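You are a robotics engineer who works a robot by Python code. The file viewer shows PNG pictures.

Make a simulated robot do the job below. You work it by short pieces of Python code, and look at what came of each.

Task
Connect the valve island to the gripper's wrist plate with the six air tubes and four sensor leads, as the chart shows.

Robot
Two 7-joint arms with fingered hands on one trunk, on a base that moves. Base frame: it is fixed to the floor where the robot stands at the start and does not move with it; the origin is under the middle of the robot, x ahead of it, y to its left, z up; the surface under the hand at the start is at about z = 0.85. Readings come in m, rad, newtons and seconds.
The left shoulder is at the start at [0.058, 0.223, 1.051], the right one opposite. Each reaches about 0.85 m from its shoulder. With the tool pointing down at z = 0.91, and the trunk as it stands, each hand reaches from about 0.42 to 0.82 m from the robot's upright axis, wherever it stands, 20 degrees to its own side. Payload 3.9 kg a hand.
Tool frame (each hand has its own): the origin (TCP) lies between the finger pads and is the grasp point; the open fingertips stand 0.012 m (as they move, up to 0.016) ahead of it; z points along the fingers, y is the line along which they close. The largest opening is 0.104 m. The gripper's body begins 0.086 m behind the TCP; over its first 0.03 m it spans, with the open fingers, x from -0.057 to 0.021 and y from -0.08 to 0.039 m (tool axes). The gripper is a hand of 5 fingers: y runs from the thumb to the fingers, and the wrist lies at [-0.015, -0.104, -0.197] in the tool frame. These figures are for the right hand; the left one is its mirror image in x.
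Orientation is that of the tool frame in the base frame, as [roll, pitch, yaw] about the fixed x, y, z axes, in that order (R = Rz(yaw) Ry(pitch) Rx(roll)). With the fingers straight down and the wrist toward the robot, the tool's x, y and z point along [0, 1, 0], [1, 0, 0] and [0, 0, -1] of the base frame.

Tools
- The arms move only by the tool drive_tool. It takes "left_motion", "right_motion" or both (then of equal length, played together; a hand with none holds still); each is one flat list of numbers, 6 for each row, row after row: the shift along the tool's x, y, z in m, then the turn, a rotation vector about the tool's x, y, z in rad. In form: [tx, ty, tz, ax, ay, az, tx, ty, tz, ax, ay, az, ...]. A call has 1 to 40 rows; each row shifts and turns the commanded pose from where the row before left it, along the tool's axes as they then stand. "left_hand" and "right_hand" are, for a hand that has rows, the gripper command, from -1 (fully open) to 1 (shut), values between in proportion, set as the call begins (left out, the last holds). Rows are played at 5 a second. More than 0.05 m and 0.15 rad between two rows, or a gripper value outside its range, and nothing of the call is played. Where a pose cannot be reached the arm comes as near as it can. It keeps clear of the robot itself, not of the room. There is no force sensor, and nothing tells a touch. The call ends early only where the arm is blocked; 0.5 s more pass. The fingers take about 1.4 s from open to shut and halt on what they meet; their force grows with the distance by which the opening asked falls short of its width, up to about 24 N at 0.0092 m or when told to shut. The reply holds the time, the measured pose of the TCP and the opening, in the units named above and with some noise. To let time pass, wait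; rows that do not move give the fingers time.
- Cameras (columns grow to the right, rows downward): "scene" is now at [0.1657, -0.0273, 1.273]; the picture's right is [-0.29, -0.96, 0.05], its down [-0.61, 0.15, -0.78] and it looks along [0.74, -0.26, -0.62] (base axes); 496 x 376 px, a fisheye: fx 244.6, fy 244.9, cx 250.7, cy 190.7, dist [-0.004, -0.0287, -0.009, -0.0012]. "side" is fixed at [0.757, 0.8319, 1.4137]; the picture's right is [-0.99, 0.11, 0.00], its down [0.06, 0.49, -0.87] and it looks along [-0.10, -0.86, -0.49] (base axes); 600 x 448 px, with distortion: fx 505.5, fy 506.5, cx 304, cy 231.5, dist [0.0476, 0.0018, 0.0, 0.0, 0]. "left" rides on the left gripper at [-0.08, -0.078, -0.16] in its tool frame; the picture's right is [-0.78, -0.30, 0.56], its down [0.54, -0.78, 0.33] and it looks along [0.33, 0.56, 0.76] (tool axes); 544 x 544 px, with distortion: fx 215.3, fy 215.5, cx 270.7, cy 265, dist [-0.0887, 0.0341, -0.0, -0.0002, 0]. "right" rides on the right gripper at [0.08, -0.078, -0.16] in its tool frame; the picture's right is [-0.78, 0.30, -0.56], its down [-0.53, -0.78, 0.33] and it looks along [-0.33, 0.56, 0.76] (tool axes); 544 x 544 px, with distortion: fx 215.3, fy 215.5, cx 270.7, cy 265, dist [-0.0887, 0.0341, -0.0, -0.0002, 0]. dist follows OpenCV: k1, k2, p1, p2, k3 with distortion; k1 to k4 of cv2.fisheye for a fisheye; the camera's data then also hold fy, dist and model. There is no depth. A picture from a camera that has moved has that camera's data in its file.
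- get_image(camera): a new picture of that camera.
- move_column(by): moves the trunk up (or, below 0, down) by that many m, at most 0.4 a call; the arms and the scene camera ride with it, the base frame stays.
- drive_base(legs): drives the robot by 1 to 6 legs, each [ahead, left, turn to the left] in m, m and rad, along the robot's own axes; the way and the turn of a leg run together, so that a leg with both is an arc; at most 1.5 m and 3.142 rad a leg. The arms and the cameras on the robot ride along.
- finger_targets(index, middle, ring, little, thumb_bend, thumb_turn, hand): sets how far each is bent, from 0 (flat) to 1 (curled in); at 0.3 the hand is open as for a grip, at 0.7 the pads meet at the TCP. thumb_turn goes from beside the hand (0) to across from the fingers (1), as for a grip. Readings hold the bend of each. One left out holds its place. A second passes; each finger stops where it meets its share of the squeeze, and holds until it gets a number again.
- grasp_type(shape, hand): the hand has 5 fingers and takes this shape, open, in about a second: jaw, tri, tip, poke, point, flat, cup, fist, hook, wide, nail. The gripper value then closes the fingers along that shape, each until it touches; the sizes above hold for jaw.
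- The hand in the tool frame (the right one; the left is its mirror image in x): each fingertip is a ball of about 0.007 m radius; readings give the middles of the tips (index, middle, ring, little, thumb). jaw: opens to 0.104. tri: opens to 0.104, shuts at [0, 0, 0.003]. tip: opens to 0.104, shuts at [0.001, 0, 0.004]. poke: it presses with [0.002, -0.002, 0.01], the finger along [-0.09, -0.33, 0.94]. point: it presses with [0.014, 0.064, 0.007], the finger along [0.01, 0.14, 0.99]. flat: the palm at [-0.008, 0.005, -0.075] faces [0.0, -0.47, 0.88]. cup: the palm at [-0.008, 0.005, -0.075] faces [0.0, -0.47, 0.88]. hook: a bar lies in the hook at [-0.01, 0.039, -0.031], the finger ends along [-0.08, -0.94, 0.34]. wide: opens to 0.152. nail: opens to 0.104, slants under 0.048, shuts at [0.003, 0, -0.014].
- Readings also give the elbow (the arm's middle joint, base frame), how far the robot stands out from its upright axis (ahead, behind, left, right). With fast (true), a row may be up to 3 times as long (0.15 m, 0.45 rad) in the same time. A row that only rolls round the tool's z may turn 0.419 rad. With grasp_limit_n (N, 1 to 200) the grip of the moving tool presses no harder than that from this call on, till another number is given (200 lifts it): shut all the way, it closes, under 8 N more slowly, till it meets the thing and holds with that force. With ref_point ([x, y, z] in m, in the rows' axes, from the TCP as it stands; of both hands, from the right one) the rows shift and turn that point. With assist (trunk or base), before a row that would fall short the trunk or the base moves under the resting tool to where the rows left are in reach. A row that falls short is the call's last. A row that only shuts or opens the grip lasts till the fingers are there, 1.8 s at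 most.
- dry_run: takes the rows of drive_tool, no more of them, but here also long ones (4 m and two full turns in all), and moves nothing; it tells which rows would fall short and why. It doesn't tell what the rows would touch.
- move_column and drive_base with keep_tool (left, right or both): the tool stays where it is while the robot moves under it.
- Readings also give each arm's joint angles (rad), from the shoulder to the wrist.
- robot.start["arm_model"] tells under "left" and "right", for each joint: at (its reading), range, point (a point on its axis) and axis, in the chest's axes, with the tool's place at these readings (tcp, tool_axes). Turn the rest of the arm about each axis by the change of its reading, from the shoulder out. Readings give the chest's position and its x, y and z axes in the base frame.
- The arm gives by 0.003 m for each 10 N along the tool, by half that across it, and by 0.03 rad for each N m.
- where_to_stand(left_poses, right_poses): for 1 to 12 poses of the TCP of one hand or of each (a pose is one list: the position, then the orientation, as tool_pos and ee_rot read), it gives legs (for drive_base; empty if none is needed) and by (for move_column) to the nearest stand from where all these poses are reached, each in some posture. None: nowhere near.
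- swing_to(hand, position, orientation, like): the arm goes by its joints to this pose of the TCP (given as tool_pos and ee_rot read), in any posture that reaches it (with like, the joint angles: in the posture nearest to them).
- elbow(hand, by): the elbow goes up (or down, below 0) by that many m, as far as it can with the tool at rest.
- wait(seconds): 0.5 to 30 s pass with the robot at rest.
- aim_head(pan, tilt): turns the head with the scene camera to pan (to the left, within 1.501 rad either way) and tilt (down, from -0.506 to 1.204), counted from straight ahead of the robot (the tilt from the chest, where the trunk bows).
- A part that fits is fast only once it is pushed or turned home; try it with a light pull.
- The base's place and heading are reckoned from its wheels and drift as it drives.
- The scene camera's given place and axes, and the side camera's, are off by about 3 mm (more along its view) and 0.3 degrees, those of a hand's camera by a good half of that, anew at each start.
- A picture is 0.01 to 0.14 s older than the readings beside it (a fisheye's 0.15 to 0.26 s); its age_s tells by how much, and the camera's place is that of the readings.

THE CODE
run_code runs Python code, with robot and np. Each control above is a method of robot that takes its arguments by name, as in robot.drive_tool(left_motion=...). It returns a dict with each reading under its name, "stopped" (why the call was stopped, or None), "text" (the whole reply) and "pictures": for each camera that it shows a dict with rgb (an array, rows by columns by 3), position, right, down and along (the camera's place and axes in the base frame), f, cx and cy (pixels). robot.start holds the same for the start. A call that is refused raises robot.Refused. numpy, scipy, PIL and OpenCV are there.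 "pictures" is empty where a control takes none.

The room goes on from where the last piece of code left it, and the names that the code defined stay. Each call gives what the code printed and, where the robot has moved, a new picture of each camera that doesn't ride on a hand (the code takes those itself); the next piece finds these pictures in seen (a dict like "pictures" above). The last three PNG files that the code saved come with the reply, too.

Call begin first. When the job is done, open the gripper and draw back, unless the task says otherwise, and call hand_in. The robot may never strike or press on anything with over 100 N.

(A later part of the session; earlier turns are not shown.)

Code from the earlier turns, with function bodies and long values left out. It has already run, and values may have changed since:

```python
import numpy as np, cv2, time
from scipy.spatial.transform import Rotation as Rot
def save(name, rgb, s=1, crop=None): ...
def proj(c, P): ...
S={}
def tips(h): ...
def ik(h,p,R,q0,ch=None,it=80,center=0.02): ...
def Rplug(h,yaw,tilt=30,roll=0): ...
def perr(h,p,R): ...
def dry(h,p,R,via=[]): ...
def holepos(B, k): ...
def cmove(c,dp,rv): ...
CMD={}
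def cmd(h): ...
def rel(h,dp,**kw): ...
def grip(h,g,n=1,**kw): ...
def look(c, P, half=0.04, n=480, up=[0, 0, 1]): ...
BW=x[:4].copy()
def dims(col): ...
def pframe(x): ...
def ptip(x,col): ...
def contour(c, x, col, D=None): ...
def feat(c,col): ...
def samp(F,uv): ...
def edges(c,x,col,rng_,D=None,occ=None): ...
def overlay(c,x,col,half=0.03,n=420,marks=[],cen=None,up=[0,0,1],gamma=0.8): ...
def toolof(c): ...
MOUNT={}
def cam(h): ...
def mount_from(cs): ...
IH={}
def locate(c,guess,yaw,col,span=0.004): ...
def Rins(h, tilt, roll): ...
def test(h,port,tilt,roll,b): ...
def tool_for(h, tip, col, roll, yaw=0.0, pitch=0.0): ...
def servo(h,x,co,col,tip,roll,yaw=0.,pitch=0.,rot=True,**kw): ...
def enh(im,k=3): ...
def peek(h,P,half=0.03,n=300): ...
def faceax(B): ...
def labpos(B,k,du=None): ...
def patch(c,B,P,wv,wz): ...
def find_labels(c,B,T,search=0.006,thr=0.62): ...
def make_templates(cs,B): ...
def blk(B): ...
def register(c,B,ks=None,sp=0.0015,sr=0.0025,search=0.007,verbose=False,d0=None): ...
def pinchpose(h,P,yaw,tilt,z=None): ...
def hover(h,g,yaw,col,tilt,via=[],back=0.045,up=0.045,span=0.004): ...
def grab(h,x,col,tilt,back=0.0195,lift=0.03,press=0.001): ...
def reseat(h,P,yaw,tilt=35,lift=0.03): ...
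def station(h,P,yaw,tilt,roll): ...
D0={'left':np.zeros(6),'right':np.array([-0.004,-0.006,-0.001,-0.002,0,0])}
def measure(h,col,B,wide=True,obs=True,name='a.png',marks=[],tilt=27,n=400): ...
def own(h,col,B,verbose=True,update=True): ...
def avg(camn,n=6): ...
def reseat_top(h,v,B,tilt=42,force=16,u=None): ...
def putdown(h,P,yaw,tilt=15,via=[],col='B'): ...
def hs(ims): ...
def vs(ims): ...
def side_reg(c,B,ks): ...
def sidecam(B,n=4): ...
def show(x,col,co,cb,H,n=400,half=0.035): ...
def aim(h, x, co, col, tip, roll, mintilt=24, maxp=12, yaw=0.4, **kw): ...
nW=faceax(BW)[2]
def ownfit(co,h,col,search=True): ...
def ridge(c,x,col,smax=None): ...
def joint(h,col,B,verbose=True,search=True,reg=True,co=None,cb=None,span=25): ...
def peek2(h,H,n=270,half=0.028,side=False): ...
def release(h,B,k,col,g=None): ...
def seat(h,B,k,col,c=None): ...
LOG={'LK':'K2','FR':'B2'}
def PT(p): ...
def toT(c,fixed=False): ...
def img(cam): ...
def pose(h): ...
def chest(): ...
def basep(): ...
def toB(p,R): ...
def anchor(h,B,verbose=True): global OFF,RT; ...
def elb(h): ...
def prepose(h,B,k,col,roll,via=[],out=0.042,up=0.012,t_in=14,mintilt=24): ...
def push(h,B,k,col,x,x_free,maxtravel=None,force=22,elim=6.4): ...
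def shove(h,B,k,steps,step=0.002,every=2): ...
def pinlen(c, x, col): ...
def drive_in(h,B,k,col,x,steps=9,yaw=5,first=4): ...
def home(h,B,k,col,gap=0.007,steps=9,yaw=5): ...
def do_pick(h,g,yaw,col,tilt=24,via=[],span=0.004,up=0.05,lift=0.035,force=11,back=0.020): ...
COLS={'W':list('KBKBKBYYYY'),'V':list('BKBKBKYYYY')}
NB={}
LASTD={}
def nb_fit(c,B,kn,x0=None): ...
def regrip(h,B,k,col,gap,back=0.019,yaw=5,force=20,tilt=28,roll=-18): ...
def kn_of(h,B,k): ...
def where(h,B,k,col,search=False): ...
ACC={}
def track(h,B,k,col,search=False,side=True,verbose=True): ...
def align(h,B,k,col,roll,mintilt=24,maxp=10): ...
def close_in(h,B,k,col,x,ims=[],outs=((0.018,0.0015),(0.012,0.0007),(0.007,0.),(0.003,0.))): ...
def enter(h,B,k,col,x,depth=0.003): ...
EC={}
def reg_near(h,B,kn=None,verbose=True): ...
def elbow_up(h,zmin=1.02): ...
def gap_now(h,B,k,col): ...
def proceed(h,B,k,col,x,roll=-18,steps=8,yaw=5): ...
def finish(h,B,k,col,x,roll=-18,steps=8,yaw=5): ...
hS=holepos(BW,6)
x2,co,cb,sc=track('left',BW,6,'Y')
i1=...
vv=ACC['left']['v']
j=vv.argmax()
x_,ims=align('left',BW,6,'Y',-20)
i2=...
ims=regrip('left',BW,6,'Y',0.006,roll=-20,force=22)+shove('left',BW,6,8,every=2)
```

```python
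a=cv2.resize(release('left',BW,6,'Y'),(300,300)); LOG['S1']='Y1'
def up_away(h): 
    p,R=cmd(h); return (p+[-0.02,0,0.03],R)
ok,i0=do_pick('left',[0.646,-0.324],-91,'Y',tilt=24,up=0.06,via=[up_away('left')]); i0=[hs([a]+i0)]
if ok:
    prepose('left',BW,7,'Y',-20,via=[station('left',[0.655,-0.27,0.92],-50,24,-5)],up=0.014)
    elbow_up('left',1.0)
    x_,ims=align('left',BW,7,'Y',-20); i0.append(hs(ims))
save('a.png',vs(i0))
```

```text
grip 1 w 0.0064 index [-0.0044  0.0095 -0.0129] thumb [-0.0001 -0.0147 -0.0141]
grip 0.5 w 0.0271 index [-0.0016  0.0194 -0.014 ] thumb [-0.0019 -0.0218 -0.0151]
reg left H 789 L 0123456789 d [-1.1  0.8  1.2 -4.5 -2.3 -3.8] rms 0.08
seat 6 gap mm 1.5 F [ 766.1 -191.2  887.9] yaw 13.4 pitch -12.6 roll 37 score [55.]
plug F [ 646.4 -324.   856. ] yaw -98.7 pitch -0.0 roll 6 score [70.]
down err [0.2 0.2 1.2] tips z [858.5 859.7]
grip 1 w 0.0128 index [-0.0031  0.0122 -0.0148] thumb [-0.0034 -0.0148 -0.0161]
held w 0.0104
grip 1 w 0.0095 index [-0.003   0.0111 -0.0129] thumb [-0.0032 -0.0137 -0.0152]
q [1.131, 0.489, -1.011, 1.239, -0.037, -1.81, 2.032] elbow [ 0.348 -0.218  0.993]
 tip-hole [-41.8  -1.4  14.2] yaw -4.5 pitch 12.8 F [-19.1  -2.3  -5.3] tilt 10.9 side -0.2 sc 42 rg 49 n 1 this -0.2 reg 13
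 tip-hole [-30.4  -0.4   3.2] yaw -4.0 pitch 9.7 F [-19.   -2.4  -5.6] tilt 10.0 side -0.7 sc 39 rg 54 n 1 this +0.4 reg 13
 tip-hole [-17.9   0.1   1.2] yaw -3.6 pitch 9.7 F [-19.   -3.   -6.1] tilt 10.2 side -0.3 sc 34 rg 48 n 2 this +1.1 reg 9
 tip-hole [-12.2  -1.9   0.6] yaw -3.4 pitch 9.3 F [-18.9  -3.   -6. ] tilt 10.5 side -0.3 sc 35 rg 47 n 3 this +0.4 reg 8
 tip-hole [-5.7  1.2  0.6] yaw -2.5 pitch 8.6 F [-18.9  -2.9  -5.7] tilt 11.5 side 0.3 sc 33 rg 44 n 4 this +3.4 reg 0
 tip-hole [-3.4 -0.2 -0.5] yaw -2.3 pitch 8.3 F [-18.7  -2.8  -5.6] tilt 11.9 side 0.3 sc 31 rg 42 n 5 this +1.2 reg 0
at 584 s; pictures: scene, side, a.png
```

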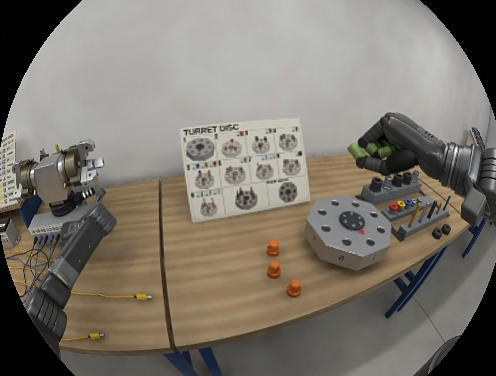

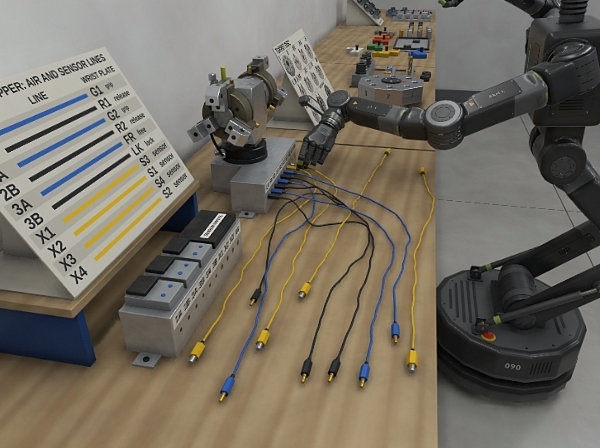

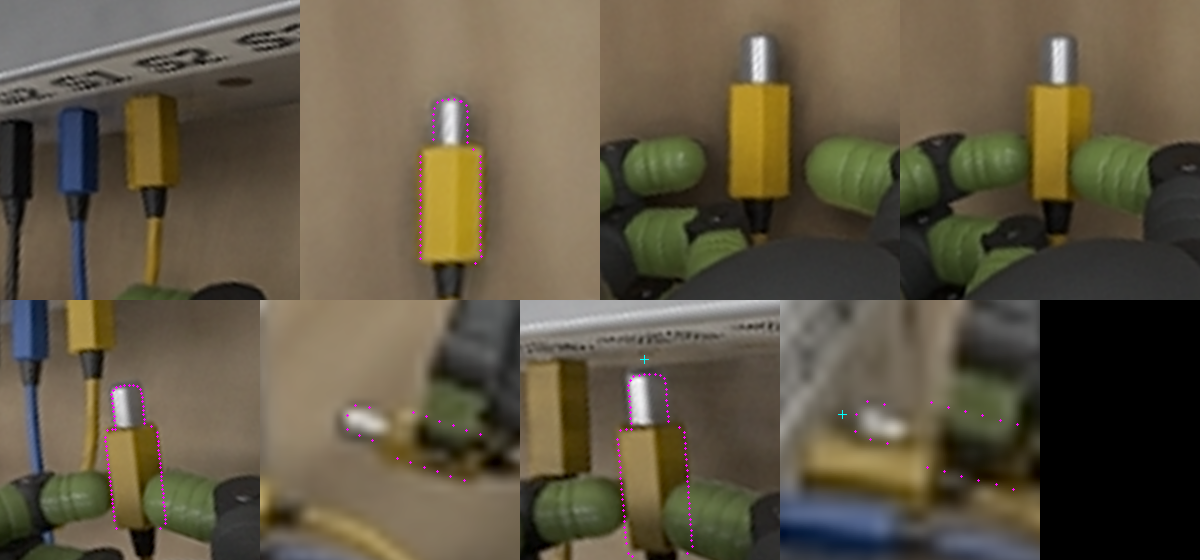

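```python
lib23 = r'''
_track=track
def track(h,B,k,col,search=False,side=True,verbose=True):
    if col=='Y' and side and h in ACC and ACC[h]['n']>=3 and h in IH:
        p,R=pose(h); tip=p+R@(IH[h][0]+IH[h][1][:,0]*dims(col)['Lp'])
        if holepos(B,k)[0]-tip[0]<0.016: side=False
    x,co,cb,sc=_track(h,B,k,col,search,side,verbose)
    return x,co,(cb if cb is not None else sidecam(B,2)),sc
_close_in=close_in
def close_in(h,B,k,col,x,ims=[]):
    return _close_in(h,B,k,col,x,ims,((0.025,0.002),(0.02,0.001),(0.012,0.0005),(0.007,0.),(0.003,0.)) if col=='Y' else ((0.018,0.0015),(0.012,0.0007),(0.007,0.),(0.003,0.)))
def seat(h,B,k,col,c=None):
    H=holepos(B,k); c=c or register(cam(h),B,d0=LASTD.get(h,D0[h])); n=faceax(B)[2]; best=[]
    for g in np.arange(-0.002,0.0081,0.0005):
        for ro in (0,0.26,0.52,0.79):
            x=np.r_[H-n*g,B[3],0,ro]; Q,N,e,w,K=edges(c,x,col,1.5); d=((proj(c,x[:3]+Q@pframe(x).T)-e)*N).sum(1); ax=proj(c,H)-proj(c,H-n*0.02); ax/=np.linalg.norm(ax)
            best.append(((w*(K==1)*np.abs(N@ax)*np.exp(-0.5*(d/0.5)**2)).sum(),g))
    best.sort(); print('seat',k,'gap mm %.1f'%(best[-1][1]*1000),'score %.0f'%best[-1][0],'reg',c.get('n'))
    return look(c,H-[0.016,0,0],0.045,420,up=[1,0,0])
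'''
open('lib23.py','w').write(lib23); exec(lib23)
rel('left',-nW*0.028+[0,0,0.002],step=0.006,verbose=False); ACC.clear()
x_,co,cb,sc=track('left',BW,7,'Y',True); seat('left',BW,6,'Y',co); seat('left',BW,5,'B',co)
x_,ims=close_in('left',BW,7,'Y',x_)
ok,i2=finish('left',BW,7,'Y',x_,roll=-20,steps=7)
if ok: i2.append(cv2.resize(release('left',BW,7,'Y'),(260,260))); LOG['S2']='Y2'
save('a.png',hs(i2))
```

```text
tip-hole [-32.6  -0.1   0.7] yaw -0.8 pitch 7.1 F [-18.7  -2.6  -5.2] tilt 13.6 side 1.3 sc 41 rg 45 n 1 this +0.2 reg 13
seat 6 gap mm 0.5 score 4 reg 13
seat 5 gap mm 0.5 score 3 reg 13
 tip-hole [-24.6   0.4   0.9] yaw -1.5 pitch 7.8 F [-18.8  -2.7  -5.4] tilt 12.5 side 0.9 sc 35 rg 46 n 2 this -1.8 reg 12
 tip-hole [-20.1  -1.    1.5] yaw -2.4 pitch 8.2 F [-18.8  -2.8  -5.6] tilt 11.9 side 0.2 sc 34 rg 48 n 3 this -1.4 reg 12
 tip-hole [-12.2  -0.5   0.5] yaw -2.2 pitch 8.4 F [-18.7  -2.8  -5.6] tilt 11.8 side 0.5 sc 34 rg 48 n 3  reg 7
 tip-hole [-6.9 -0.2 -0.1] yaw -2.2 pitch 8.5 F [-18.7  -2.8  -5.7] tilt 11.7 side 0.5 sc 33 rg 48 n 3  reg 0
 tip-hole [-2.9 -0.   0. ] yaw -1.9 pitch 8.7 F [-18.7  -2.8  -5.7] tilt 11.6 side 0.9 sc 29 rg 48 n 3  reg 0
entered: tip-hole [-0.7  1.5 -0.7] err [-0.9  0.4 -0.8]
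NOT IN
at 590 s; pictures: scene, side, a.png
```

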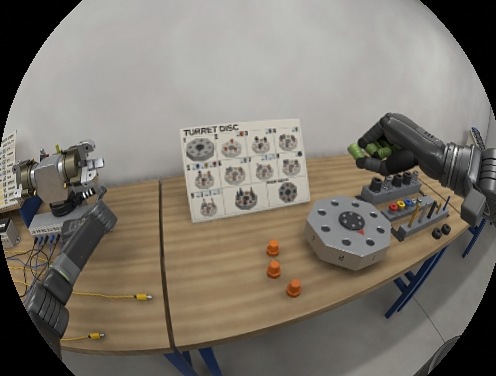

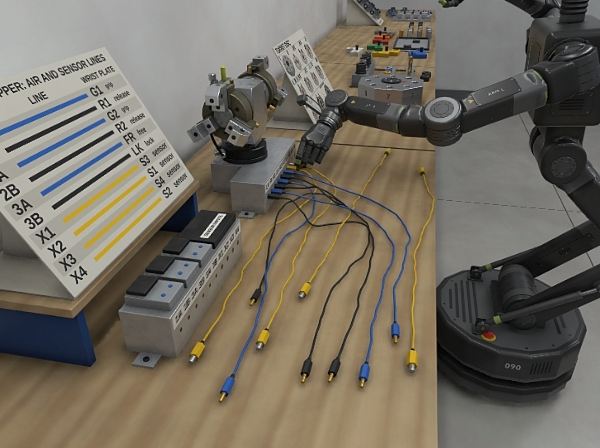

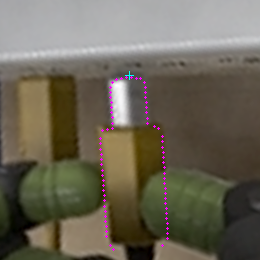

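```python
lib24 = r'''
def rayup(h,B,k):
    n=faceax(B)[2]; p,R=pose(h); r=p+R@MOUNT[h][0]-holepos(B,k); r=r-n*(r@n); return r/np.linalg.norm(r)
def enter(h,B,k,col,x,hi=None,depth=0.0025):
    H=holepos(B,k); n=faceax(B)[2]; ru=rayup(h,B,k); hi=(0.0011 if col=='Y' else 0.0006) if hi is None else hi
    for it in range(2):
        e=H-ptip(x,col); lat=e-n*(e@n); cross=lat-ru*(lat@ru)
        if np.linalg.norm(cross)<0.00045 and abs(lat@ru)<0.0009: break
        rel(h,lat-n*0.003,step=0.004,verbose=False); rel(h,n*(e@n),step=0.004,verbose=False); x,co,cb,sc=track(h,B,k,col)
    e=H-ptip(x,col); lat=e-n*(e@n)
    rel(h,lat*0.5+ru*hi+n*(e@n-0.0005),step=0.003,verbose=False)
    rel(h,n*(depth+0.0005),step=0.0015,verbose=False)
    x2,co,sc=where(h,B,k,col); d1=(ptip(x2,col)-H)@n
    if d1<0.0018:
        rel(h,-ru*(2*hi+0.0004)+n*0.0006,step=0.001,verbose=False); rel(h,ru*(hi+0.0004)+n*0.0006,step=0.001,verbose=False)
        x2,co,sc=where(h,B,k,col)
    else: rel(h,-ru*hi,verbose=False)
    print('entered: first %.1f'%(d1*1000),'tip-hole',np.round((ptip(x2,col)-H)*1000,1),'err',np.round(perr(h,*CMD[h])[0],1))
    return x2,[overlay(co,x2,col,0.03,260,marks=[H],up=[1,0,0])]
def retry(h,B,k,col):
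    rel(h,-faceax(B)[2]*0.008,step=0.003,verbose=False); rel(h,-faceax(B)[2]*0.024+[0,0,0.002],step=0.008,verbose=False); ACC.pop(h,None)
    x,co,cb,sc=track(h,B,k,col,True); return close_in(h,B,k,col,x)
'''
open('lib24.py','w').write(lib24); exec(lib24)
grip('left',1,n=2,grasp_limit_n=14)
x_,ims=retry('left',BW,7,'Y')
ok,i2=finish('left',BW,7,'Y',x_,roll=-20,steps=7)
if ok: i2.append(cv2.resize(release('left',BW,7,'Y'),(260,260))); LOG['S2']='Y2'
save('a.png',hs(i2))
```

```text
grip 1 w 0.0079 index [-0.0043  0.0091 -0.0131] thumb [-0.0016 -0.0136 -0.0146]
 tip-hole [-31.3  -1.1   3.7] yaw -4.0 pitch 11.8 F [-17.2  -2.8  -6.6] tilt 8.1 side 0.0 sc 35 rg 48 n 1 this -0.2 reg 12
 tip-hole [-24.8   0.    0.8] yaw -3.9 pitch 11.7 F [-17.   -2.8  -6.6] tilt 8.1 side 0.0 sc 34 rg 44 n 2 this -0.1 reg 12
 tip-hole [-19.9   0.8   1.1] yaw -4.1 pitch 11.9 F [-17.2  -2.8  -6.6] tilt 7.8 side -0.0 sc 34 rg 43 n 3 this -0.4 reg 10
 tip-hole [-12.4   0.4   0.8] yaw -3.9 pitch 12.1 F [-17.   -2.8  -6.7] tilt 7.8 side 0.1 sc 30 rg 43 n 3  reg 0
 tip-hole [-6.7 -0.1 -0.1] yaw -4.0 pitch 12.0 F [-17.   -2.8  -6.7] tilt 7.8 side 0.1 sc 29 rg 43 n 3  reg 0
 tip-hole [-3.3 -0.3 -0.1] yaw -3.9 pitch 12.1 F [-17.   -2.8  -6.7] tilt 7.8 side 0.1 sc 28 rg 43 n 3  reg 0
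entered: first 1.3 tip-hole [ 0.7 -3.9 -2.8] err [-2.3 -0.8 -1.1]
NOT IN
at 600 s; pictures: scene, side, a.png
```

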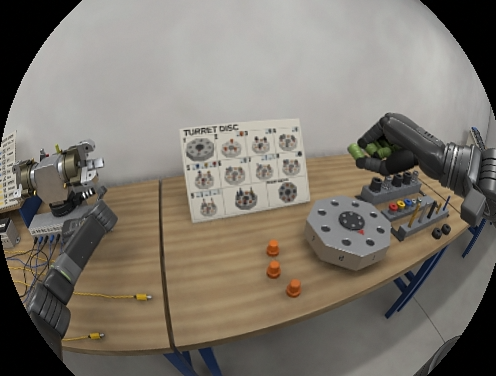

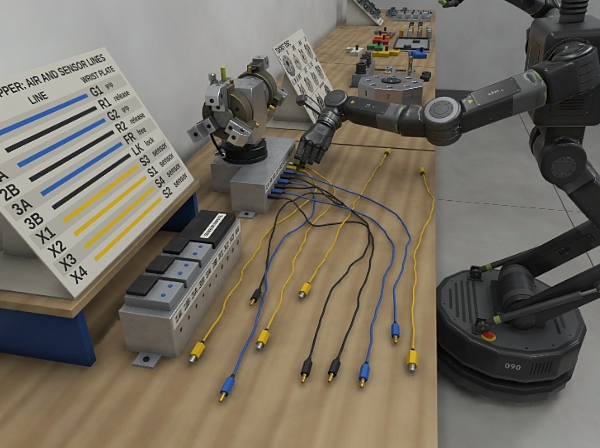

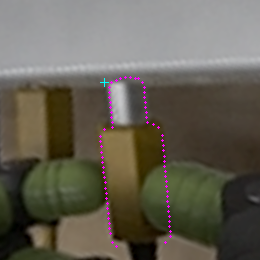

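```python
src=open('lib21.py').read().replace("if sc[0]>12: c=cmove(c,sh,np.zeros(3))","if sc[0]>12 and np.linalg.norm(sh)<0.0028: c=cmove(c,sh,np.zeros(3))").replace("EC={}","EC=globals().get('EC',{})")
open('lib21.py','w').write(src); exec(src)
ok,i2=proceed('left',BW,7,'Y',x_,roll=-20,steps=7)
if ok: i2.append(cv2.resize(release('left',BW,7,'Y'),(260,260))); LOG['S2']='Y2'
save('a.png',hs(i2))
```

```text
levelled, gap 6.5 [-2.4  0.4 -4.2]
grip 1 w 0.007 index [-0.0034  0.0105 -0.0132] thumb [-0.0025 -0.0144 -0.0151]
lag,thumb offset [(1.0, 2.8), (2.4, 2.8), (1.8, 1.7)]
gap now 1.7
grip 0.52 w 0.0249 index [-0.0022  0.0204 -0.0132] thumb [-0.0022 -0.0209 -0.0148]
grip 1 w 0.007 index [-0.0038  0.01   -0.0114] thumb [-0.0017 -0.0146 -0.0141]
lag,thumb offset [(1.9, 2.1), (1.1, 2.8), (5.0, 2.8), (6.4, 2.8), (5.1, 4.1), (6.5, 4.1), (6.1, 4.1)]
grip 1 w 0.0067 index [-0.0035  0.0092 -0.0126] thumb [-0.0033 -0.0154 -0.0144]
grip 0.5 w 0.0256 index [-0.0026  0.0202 -0.0134] thumb [-0.0032 -0.0207 -0.0154]
seat 7 gap mm -0.5 score 4 reg 12
at 619 s; pictures: scene, side, a.png
```

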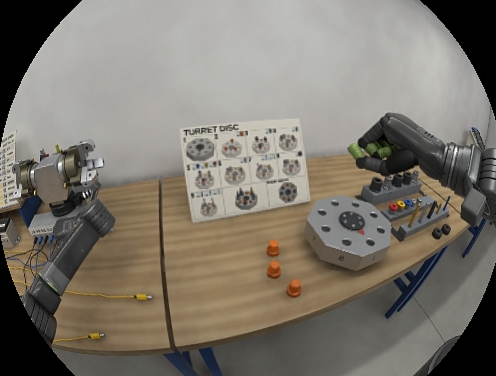

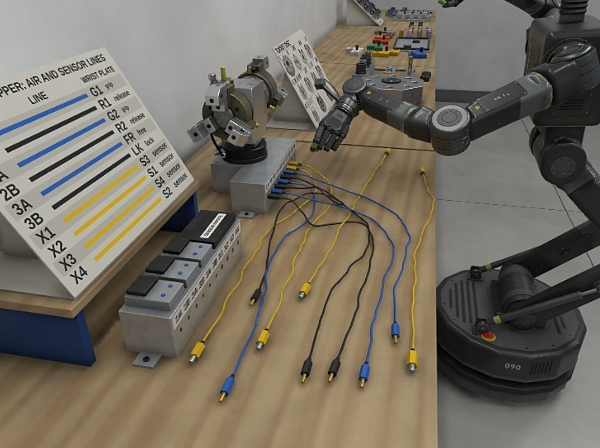

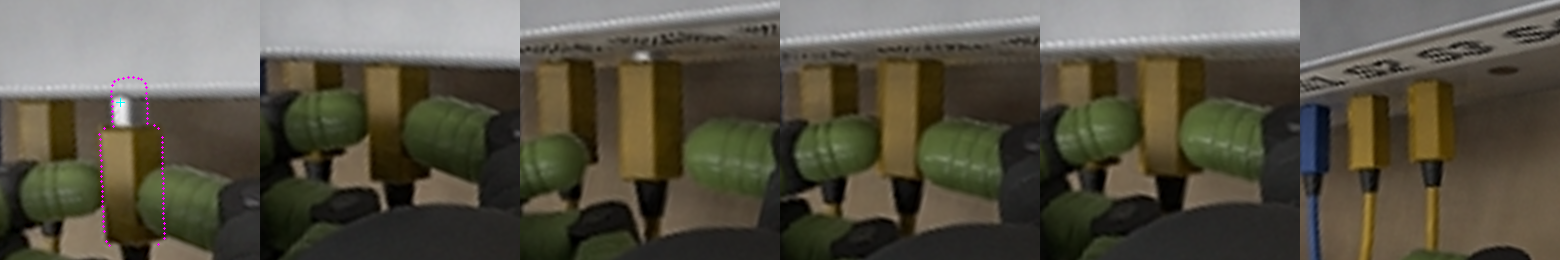

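```python
for tl in (15,24):
    print(ik('left',*pinchpose('left',[0.411,-0.312],-83,tl),S['left_joint angles']))
p,R=pinchpose('left',[0.411,-0.312],-83,20)
print(dry('left',p,R,via=[up_away('left'),(np.array([0.55,-0.28,0.96]),Rplug('left',-60,22)),(p+[0,0.025,0.05],R)]))
```

```text
(array([ 0.579 ,  1.4956, -0.9127,  2.4218,  0.6414, -0.8934,  1.4072]), np.float64(2.444194329929259e-16), np.float64(0.09144929097225774))
(array([ 0.5002,  1.5789, -0.9074,  2.3757,  0.6419, -0.6268,  1.4868]), np.float64(3.192101253299979e-16), np.float64(0.1375920485421105))
every row is in reach
left fingertips at the last pose, as now bent (base frame): [[0.303, -0.437, 0.857], [0.285, -0.41, 0.886], [0.286, -0.392, 0.887], [0.288, -0.379, 0.889], [0.263, -0.428, 0.859]]
at 619 s; pictures: scene, side
```

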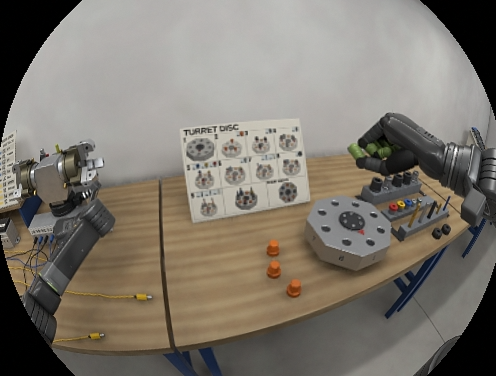

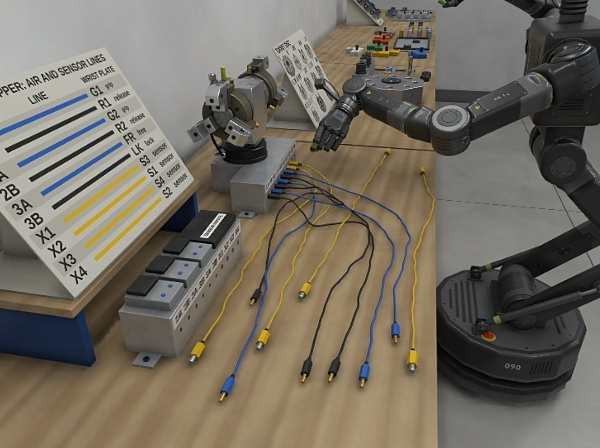

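```python
ok,i0=do_pick('left',[0.413,-0.332],-83,'Y',tilt=24,up=0.05,via=[up_away('left'),(np.array([0.55,-0.28,0.96]),Rplug('left',-60,22))],span=0.006,force=12); i0=[hs(i0)]
print(S['left_joint angles'],elb('left'))
if ok:
    prepose('left',BW,8,'Y',-20,via=[station('left',[0.45,-0.30,0.94],-70,26,0),station('left',[0.60,-0.26,0.935],-30,24,-8)],up=0.014)
    elbow_up('left',1.0)
    x_,ims=align('left',BW,8,'Y',-20); i0.append(hs(ims))
save('a.png',vs(i0))
```

```text
plug F [ 412.6 -331.1  856. ] yaw -81.1 pitch -0.0 roll 12 score [74.]
down err [ 1.  -0.1  1.2] tips z [858.4 859.7]
grip 1 w 0.0158 index [-0.0025  0.0124 -0.0126] thumb [-0.0036 -0.0177 -0.0149]
held w 0.0109
grip 1 w 0.0095 index [-0.003   0.0108 -0.0141] thumb [-0.0027 -0.0139 -0.0147]
[0.531, 1.639, -0.824, 2.436, 0.761, -0.679, 1.487] [ 0.093 -0.031  1.143]
q [1.148, 0.435, -1.035, 1.223, -0.035, -1.857, 2.046] elbow [ 0.354 -0.24   0.993]
 tip-hole [-40.5  -2.   14. ] yaw -10.2 pitch 11.1 F [-20.3  -3.5  -5.7] tilt 10.0 side -5.9 sc 38 rg 36 n 1 this +0.1 reg 12
 tip-hole [-30.4   0.7   2.8] yaw -2.6 pitch 11.2 F [-20.2  -2.7  -5.2] tilt 8.5 side -4.7 sc 42 rg 46 n 1 this -0.6 reg 9
 tip-hole [-24.6  -1.    1.3] yaw -3.4 pitch 11.3 F [-20.2  -2.7  -5.3] tilt 8.1 side -5.3 sc 39 rg 44 n 2 this -0.9 reg 8
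 tip-hole [-20.8   0.2   0.4] yaw -2.8 pitch 11.1 F [-20.3  -2.7  -5.2] tilt 8.5 side -4.8 sc 39 rg 43 n 3 this +1.0 reg 0
 tip-hole [-10.5   0.2   0.9] yaw -2.6 pitch 11.4 F [-20.3  -2.7  -5.2] tilt 8.4 side -4.5 sc 34 rg 43 n 3  reg 0
 tip-hole [-7.7 -0.9  0. ] yaw -2.9 pitch 11.1 F [-20.2  -2.7  -5.2] tilt 8.5 side -4.9 sc 35 rg 43 n 3  reg 0
 tip-hole [-2.8  0.1 -0.1] yaw -3.0 pitch 10.9 F [-20.3  -2.7  -5.2] tilt 8.6 side -5.0 sc 32 rg 43 n 3  reg 0
at 639 s; pictures: scene, side, a.png
```

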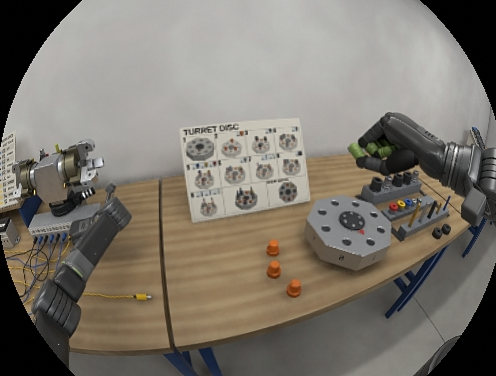

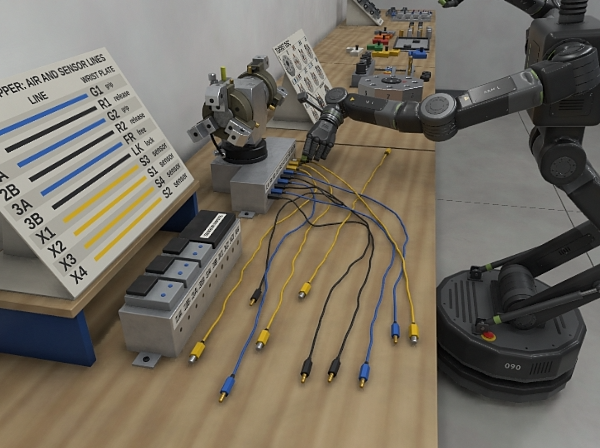

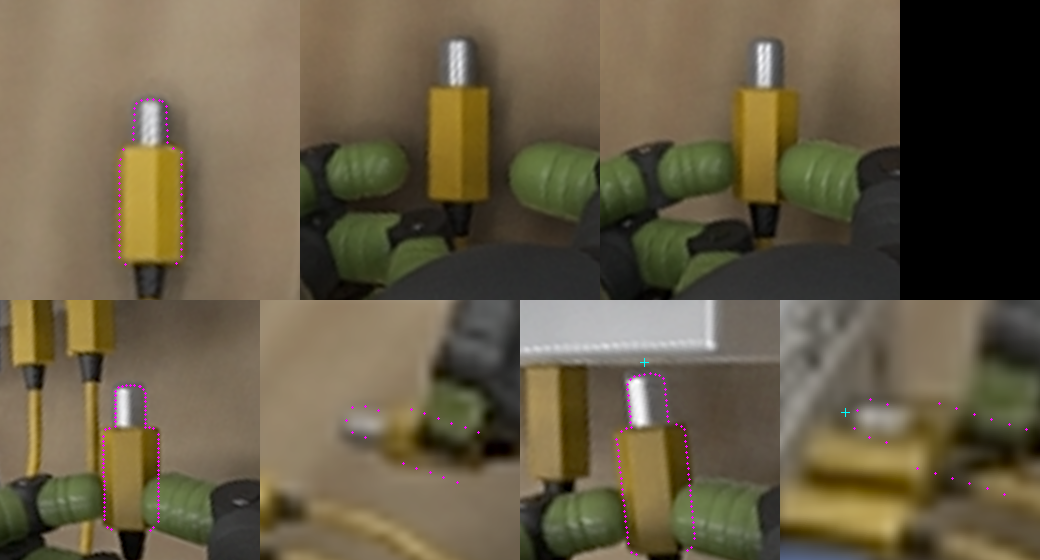

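```python
ok,i2=finish('left',BW,8,'Y',x_,roll=-20,steps=7)
if ok: i2.append(cv2.resize(release('left',BW,8,'Y'),(260,260))); LOG['S3']='Y4'
save('a.png',hs(i2))
```

```text
entered: first 2.2 tip-hole [ 2.2 -1.5  0.9] err [ 0.5 -0.2 -1.3]
levelled, gap 7.0 [-0.6  0.1 -1.8]
grip 1 w 0.0063 index [-0.0035  0.01   -0.0135] thumb [-0.0033 -0.0135 -0.0153]
lag,thumb offset [(1.2, 0.2), (3.0, 0.2), (3.3, 0.2)]
gap now 5.8
grip 0.52 w 0.0255 index [-0.0021  0.0204 -0.0141] thumb [-0.0021 -0.0209 -0.015 ]
grip 1 w 0.009 index [-0.0027  0.0109 -0.0148] thumb [-0.0029 -0.0139 -0.0149]
lag,thumb offset [(0.9, 0.8), (2.3, 1.1), (2.9, 2.3), (2.8, 1.2), (2.7, 3.5), (2.4, 3.5), (1.5, 1.9)]
grip 1 w 0.0087 index [-0.0031  0.0106 -0.0131] thumb [-0.0028 -0.0136 -0.0148]
grip 0.5 w 0.026 index [-0.0014  0.0196 -0.0144] thumb [-0.0029 -0.0212 -0.0139]
seat 8 gap mm 0.0 score 6 reg 10
at 662 s; pictures: scene, side, a.png
```

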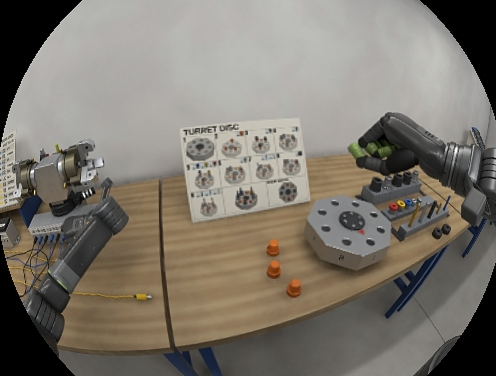

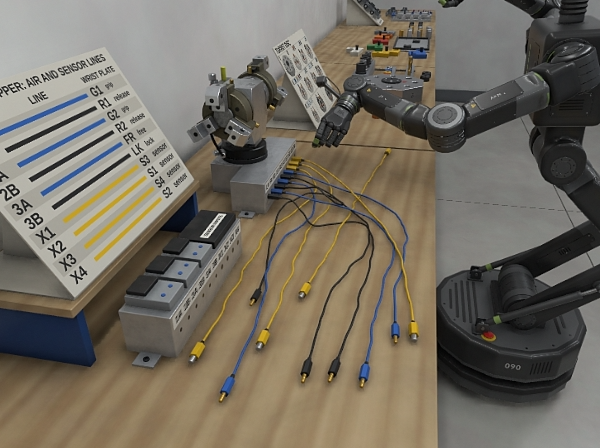

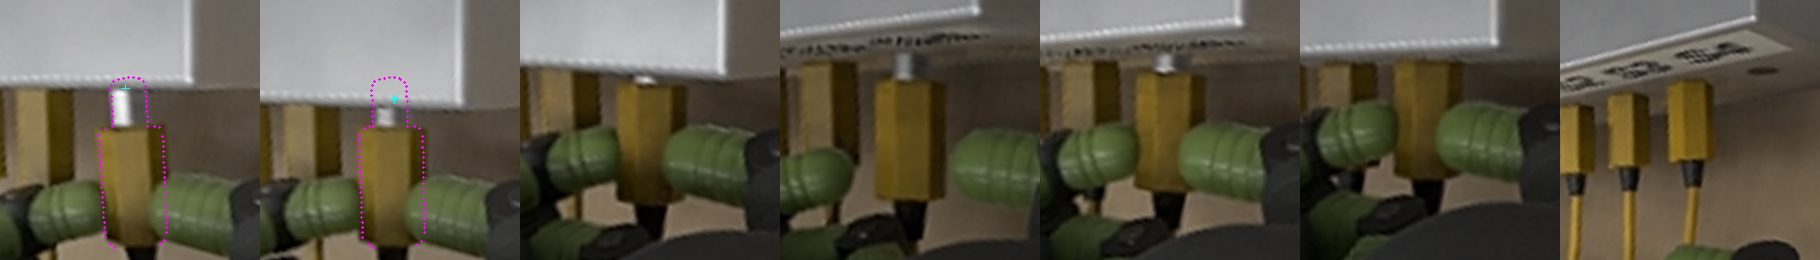

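```python
ok,i0=do_pick('left',[0.517,-0.465],-96,'Y',tilt=24,up=0.05,via=[up_away('left'),(np.array([0.60,-0.35,0.96]),Rplug('left',-60,22))],span=0.006,force=12); i0=[hs(i0)]
if ok:
    prepose('left',BW,9,'Y',-20,via=[station('left',[0.54,-0.40,0.93],-75,26,0),station('left',[0.62,-0.30,0.93],-30,24,-8)],up=0.014)
    elbow_up('left',1.0)
    x_,ims=align('left',BW,9,'Y',-20); i0.append(hs(ims))
save('a.png',vs(i0))
```

```text
plug F [ 514.5 -462.6  856. ] yaw -98.1 pitch -0.1 roll 25 score [75.]
down err [-0.5  0.9  1.5] tips z [858.4 859.9]
grip 1 w 0.0121 index [-0.0031  0.0124 -0.0142] thumb [-0.0029 -0.0145 -0.0158]
held w 0.0114
grip 1 w 0.0097 index [-0.0037  0.0104 -0.0137] thumb [-0.003  -0.0143 -0.0149]
q [1.122, 0.344, -0.974, 1.196, -0.131, -1.888, 2.018] elbow [ 0.357 -0.264  0.985]
 tip-hole [-40.   -3.1  15.7] yaw -9.5 pitch 12.3 F [-20.3  -3.2  -5.8] tilt 9.2 side -4.7 sc 45 rg 36 n 1 this -0.4 reg 10
 tip-hole [-31.9   0.6   3.8] yaw -4.1 pitch 11.0 F [-20.   -3.3  -6.3] tilt 7.5 side -5.0 sc 41 rg 40 n 1 this -0.6 reg 7
 tip-hole [-25.2  -0.2   0.5] yaw -3.4 pitch 9.9 F [-19.7  -3.   -6. ] tilt 8.7 side -4.7 sc 44 rg 38 n 2 this +0.3 reg 0
 tip-hole [-19.9  -0.1   1. ] yaw -3.5 pitch 10.2 F [-19.7  -3.1  -6.1] tilt 8.4 side -4.7 sc 38 rg 37 n 3 this -0.5 reg 0
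 tip-hole [-11.8  -0.1   0.3] yaw -3.6 pitch 10.0 F [-19.6  -3.1  -6.1] tilt 8.5 side -4.8 sc 42 rg 37 n 3  reg 0
 tip-hole [-6.7  0.5  1.1] yaw -3.4 pitch 10.1 F [-19.6  -3.   -6.1] tilt 8.5 side -4.7 sc 39 rg 37 n 3  reg 0
 tip-hole [-3.2 -1.6 -1.7] yaw -3.6 pitch 10.2 F [-19.7  -3.1  -6.1] tilt 8.4 side -4.7 sc 39 rg 37 n 3  reg 0
at 683 s; pictures: scene, side, a.png
```

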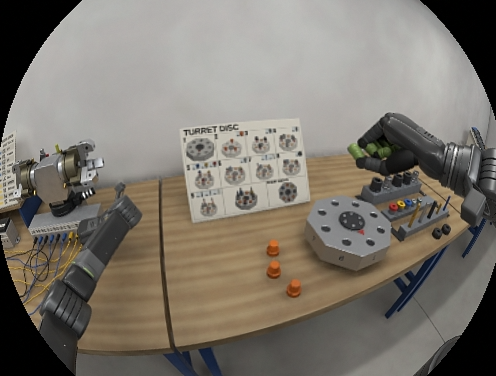

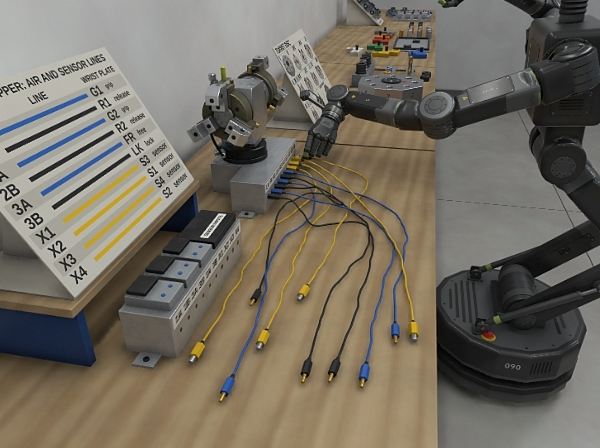

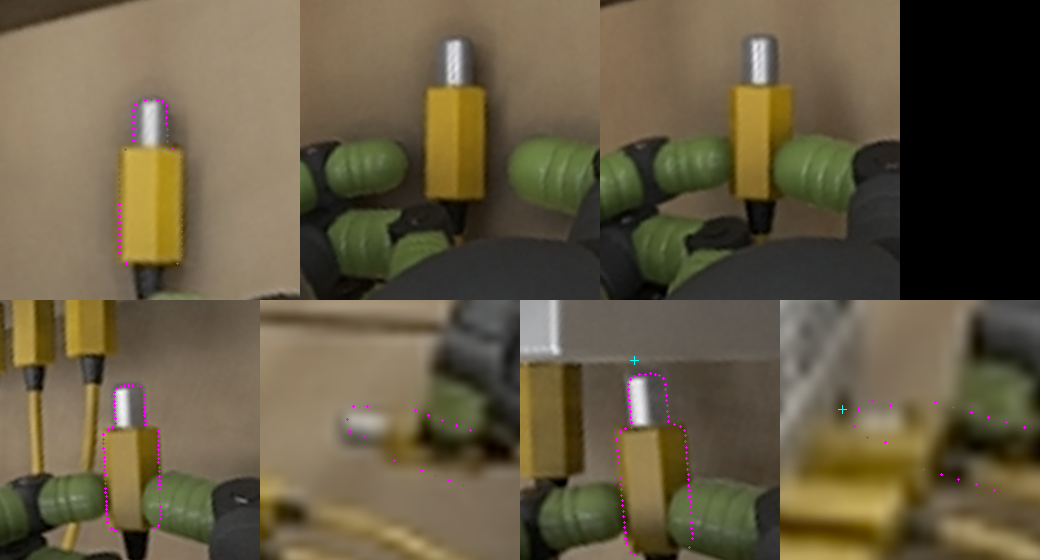

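```python
ok,i2=finish('left',BW,9,'Y',x_,roll=-20,steps=8)
if ok: i2.append(cv2.resize(release('left',BW,9,'Y'),(260,260))); LOG['S4']='Y3'
save('a.png',hs(i2))
```

```text
tip-hole [-3.4  0.9  1. ] yaw -3.4 pitch 10.3 F [-19.8  -3.   -6.1] tilt 8.3 side -4.5 sc 40 rg 37 n 3  reg 0
 tip-hole [-2.5 -0.  -0.6] yaw -3.4 pitch 10.1 F [-19.6  -3.   -6.1] tilt 8.4 side -4.6 sc 35 rg 37 n 3  reg 0
entered: first -0.5 tip-hole [-0.3  2.1  1.2] err [-2.1  1.4 -0.2]
levelled, gap 10.2 [-2.4  2.7 -1.1]
STUCK
at 690 s; pictures: scene, side, a.png
```

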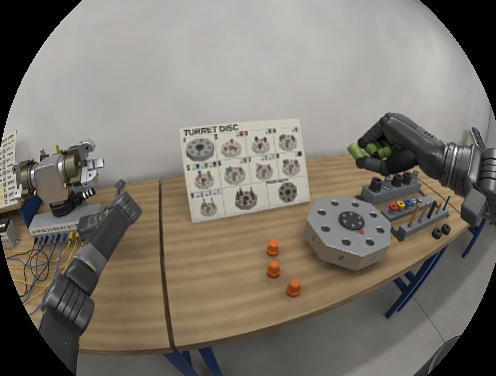

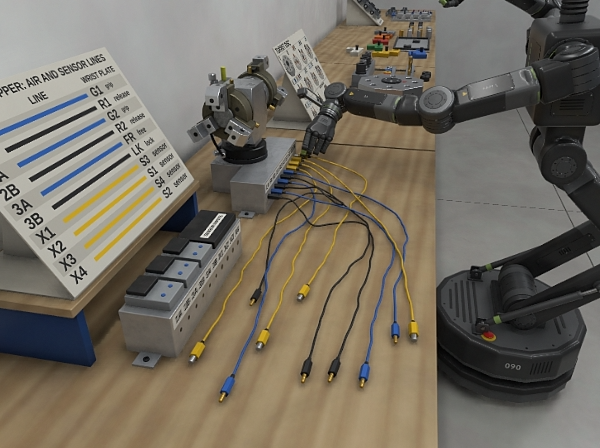

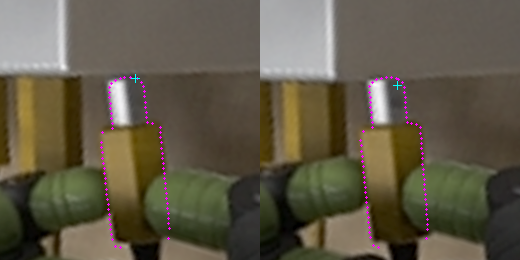

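```python
lib25 = r'''
def cross_scan(c,B,kn,x):
    # offset (m) across the view at which the neighbour's long sides fit best
    col=COLS[blk(B)][kn]; n=faceax(B)[2]; r=x[:3]-c['position']; r/=np.linalg.norm(r); e=np.cross(r,n); e/=np.linalg.norm(e)
    Q,N,K=contour(c,x,col); ax=proj(c,x[:3])-proj(c,x[:3]-n*0.02); ax/=np.linalg.norm(ax)
    m=(K==1)&(np.abs(N@ax)<0.35)&(Q[:,0]<-0.004)&(Q[:,0]>-0.022)
    if m.sum()<8: return e,np.zeros(1),np.zeros(1)
    Pw=x[:3]+Q[m]@pframe(x).T; N=N[m]; f=feat(c,col); os=np.arange(-0.0035,0.00351,0.0001); v=[]
    for o in os:
        uv=proj(c,Pw+e*o); U=np.stack([uv-N*0.9,uv+N*0.9],1); pr=samp(f[1],U); gr=samp(f[2],U).max(1)<0.3
        v.append((np.clip(pr[:,0]-pr[:,1],-15,40)*gr).sum())
    return e,os,cv2.GaussianBlur(np.array(v,np.float32)[None],(0,0),1.5)[0]
def edge_scan(c,B,k):
    # offset along the face normal of the block's bright top edge
    ev,ez,n=faceax(B); P=holepos(B,np.clip(np.linspace(k-1.5,k+1.5,40),-0.5,9.5))+[0,0,0.0412]; os=np.arange(-0.005,0.00501,0.0001)
    L=cv2.GaussianBlur(c['rgb'].astype(np.float32).mean(2),(0,0),0.5); v=np.array([np.median(samp(L,proj(c,P+n*o)[None])) for o in os]); return os,v
REF={}
def reg_near(h,B,kn=None,verbose=True):
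    raw=cam(h); c=register(raw,B,verbose=verbose,d0=LASTD.get(h,D0[h]),sp=0.0012,sr=0.002)
    good=c['n']>=7 and c['rms']<0.19
    pc,Rc=cmd(h); cc=pc+Rc@MOUNT[h][0]; has=kn is not None and 0<=kn<=9; key=(blk(B),kn); n=faceax(B)[2]
    if good:
        LASTD[h]=c['d']; EC[h]=(c['position']-cc,Rot.from_matrix(toolof(c)[1]@Rc.T).as_rotvec())
        if has:
            x,sc=nb_fit(c,B,kn); x[:3]=holepos(B,kn); x[4]=0; NB[key]=x; e,os,v=cross_scan(c,B,kn,x); o2,v2=edge_scan(c,B,kn); REF[key]=(os[v.argmax()],o2[v2.argmax()])
        return c
    d=LASTD.get(h,D0[h]); c=dict(cmove(raw,d[:3],d[3:])); c['n']=0
    if h in EC and np.linalg.norm(cc+EC[h][0]-c['position'])<0.0035:
        rv=Rot.from_matrix(Rot.from_rotvec(EC[h][1]).as_matrix()@Rc@toolof(c)[1].T).as_rotvec()
        c=cmove(c,0.7*(cc+EC[h][0]-c['position']),0.3*rv)
    if not has or key not in REF: return c
    e,os,v=cross_scan(c,B,kn,NB[key]); o2,v2=edge_scan(c,B,kn); a=REF[key][0]-os[v.argmax()]; b=REF[key][1]-o2[v2.argmax()]
    if verbose: print(' landmark shift across %.1f along %.1f'%(a*1000,b*1000),'ref',np.round(np.array(REF[key])*1000,1))
    c=cmove(c,(e*a if abs(a)<0.003 and v.max()>100 else 0)+(n*b if abs(b)<0.003 else 0)+np.zeros(3),np.zeros(3)); c['lm']=(a,b)
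    return c
'''
open('lib25.py','w').write(lib25); exec(lib25)
hS=holepos(BW,9)
rel('left',-nW*0.010,step=0.003,verbose=False); rel('left',-nW*0.036+[0,0,0.0],step=0.008,verbose=False); ACC.clear()
x_,co,cb,sc=track('left',BW,9,'Y',True); print(REF)
aim('left',x_,co,'Y',hS-nW*0.036+[0,0,0.002],-20,24,11,0.4); ACC.clear()
x_,co,cb,sc=track('left',BW,9,'Y',True); print(REF)
x_,ims=close_in('left',BW,9,'Y',x_)
co=reg_near('left',BW,8)
save('a.png',hs(ims+[overlay(co,NB[('W',8)],'Y',0.028,260,up=[1,0,0])]))
```

```text
tip-hole [-42.5   0.1   3. ] yaw 2.9 pitch 9.4 F [-15.7  -2.7  -6.4] tilt 11.3 side 0.9 sc 32 rg 46 n 1 this -0.4 reg 9
{('W', 8): (np.float64(9.999999999999376e-05), np.float64(0.0018000000000000177))}
 tip-hole [-36.7  -0.2   2.3] yaw -2.1 pitch 10.0 F [-15.8  -2.5  -6.2] tilt 12.1 side 1.9 sc 37 rg 38 n 1 this +0.4 reg 10
{('W', 8): (np.float64(9.999999999999376e-05), np.float64(0.0017000000000000175))}
 tip-hole [-24.1  -0.8   2.5] yaw -3.7 pitch 11.3 F [-16.1  -2.8  -6.6] tilt 10.3 side 0.9 sc 32 rg 32 n 2 this -1.7 reg 9
 tip-hole [-20.3  -0.8   1.9] yaw -3.3 pitch 11.3 F [-15.9  -2.7  -6.5] tilt 10.5 side 1.2 sc 34 rg 32 n 3 this +0.4 reg 7
 tip-hole [-12.   -0.2  -0. ] yaw -3.2 pitch 11.3 F [-15.8  -2.8  -6.6] tilt 10.5 side 1.3 sc 33 rg 32 n 3  reg 0
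 tip-hole [-7.4  0.6  0.6] yaw -2.9 pitch 11.7 F [-16.1  -2.7  -6.6] tilt 10.2 side 1.7 sc 32 rg 32 n 3  reg 0
 tip-hole [-3.3  0.9  1.6] yaw -2.5 pitch 12.0 F [-15.6  -2.3  -6.3] tilt 10.1 side 2.1 sc 33 rg 32 n 3  reg 0
reg left H  L 9 d [-1.   0.2  1.6 -3.4 -3.8 -2.6] rms 0.02
 landmark shift across -1.0 along 0.0 ref [-0.1  1.9]
at 697 s; pictures: scene, side, a.png
```

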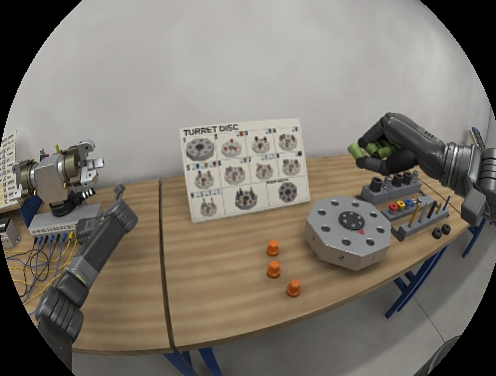

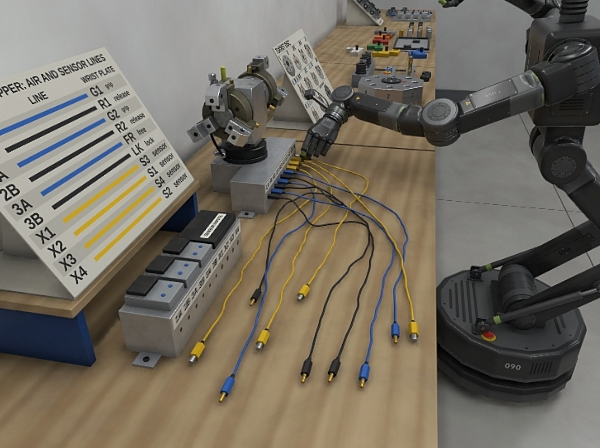

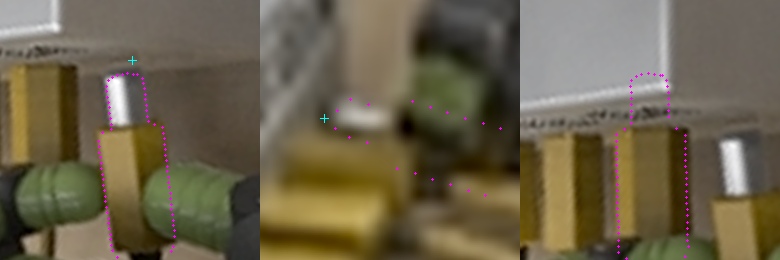

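```python
print('err',perr('left',*CMD['left'])[0],(tips('left')[0]-holepos(BW,8))*1000)
rel('left',-nW*0.027,step=0.008,verbose=False); ACC.clear()
x_,co,cb,sc=track('left',BW,9,'Y',True)
aim('left',x_,co,'Y',hS-nW*0.034+[0,0,0.002],-26,24,8,2.0); ACC.clear(); print(S['left_joint angles'],elb('left'),perr('left',*CMD['left']))
x_,co,cb,sc=track('left',BW,9,'Y',True)
x_,ims=close_in('left',BW,9,'Y',x_); print('err',perr('left',*CMD['left'])[0])
ok,i2=finish('left',BW,9,'Y',x_,roll=-24,steps=8)
if ok: i2.append(cv2.resize(release('left',BW,9,'Y'),(260,260))); LOG['S4']='Y3'
save('a.png',vs([hs(ims),hs(i2)]))
```

```text
err [-0.0077  1.169   1.5486] [-28.2936 -17.5222   4.5484]
 tip-hole [-30.8   0.4  -0.9] yaw -3.3 pitch 12.2 F [-16.   -2.1  -6.4] tilt 9.7 side 1.5 sc 35 rg 48 n 1 this -0.1 reg 10
[1.199, 0.234, -1.045, 0.935, -0.141, -1.881, 1.962] [ 0.378 -0.301  1.001] (array([0.0535, 0.3672, 0.7309]), array([-0.1175,  0.0312,  0.309 ]))
 tip-hole [-32.8  -0.1   3.6] yaw -1.3 pitch 7.6 F [-15.8  -2.1  -6.5] tilt 9.4 side 1.6 sc 27 rg 37 n 1 this -0.5 reg 7
 tip-hole [-25.1  -0.4   0.9] yaw -1.3 pitch 7.5 F [-15.8  -2.2  -6.4] tilt 9.5 side 1.9 sc 27 rg 33 n 2 this -0.3 reg 0
 tip-hole [-20.5   0.6   0.6] yaw -2.8 pitch 8.0 F [-16.1  -2.3  -6.7] tilt 8.3 side 1.0 sc 29 rg 32 n 3 this -2.2 reg 0
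 tip-hole [-12.3  -1.    0.9] yaw -2.4 pitch 8.2 F [-15.8  -2.2  -6.7] tilt 8.3 side 1.1 sc 25 rg 32 n 3  reg 0
 tip-hole [-6.8 -0.6  0.2] yaw -2.5 pitch 8.2 F [-15.8  -2.3  -6.7] tilt 8.3 side 1.2 sc 29 rg 32 n 3  reg 0
 tip-hole [-2.5 -0.6 -0.5] yaw -2.5 pitch 8.4 F [-15.8  -2.3  -6.7] tilt 8.2 side 1.3 sc 27 rg 32 n 3  reg 0
err [ 0.3463  0.1892 -1.7465]
 tip-hole [-3.9  2.4 -0.2] yaw -3.2 pitch 7.2 F [-15.5  -2.1  -6.6] tilt 8.9 side 0.2 sc 25 rg 32 n 3  reg 0
 tip-hole [-3.4  1.6 -0.9] yaw -3.8 pitch 6.3 F [-14.8  -1.4  -5.6] tilt 9.4 side -0.8 sc 24 rg 32 n 3  reg 0
entered: first 1.4 tip-hole [ 1.9  0.8 -0.4] err [ 0.1  2.3 -1.7]
levelled, gap 7.6 [-1.4  0.9 -2.2]
grip 1 w 0.0072 index [-0.0038  0.0104 -0.0134] thumb [-0.0015 -0.0134 -0.0157]
lag,thumb offset [(2.3, 2.3), (3.4, 2.3), (3.7, 3.1)]
gap now 4.7
grip 0.52 w 0.0256 index [-0.0017  0.02   -0.0139] thumb [-0.0028 -0.0217 -0.0151]
grip 1 w 0.008 index [-0.0028  0.0103 -0.013 ] thumb [-0.0029 -0.014  -0.0158]
lag,thumb offset [(1.3, 1.2), (2.5, 1.2), (3.0, 1.9), (4.6, 2.3), (4.3, 3.1), (3.1, 3.1), (3.5, 1.9), (4.2, 1.9)]
grip 1 w 0.008 index [-0.0036  0.0106 -0.0132] thumb [-0.0036 -0.0139 -0.0145]
grip 0.5 w 0.0256 index [-0.0027  0.0204 -0.0133] thumb [-0.0022 -0.0211 -0.015 ]
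seat 9 gap mm 0.0 score 6 reg 6
at 731 s; pictures: scene, side, a.png
```

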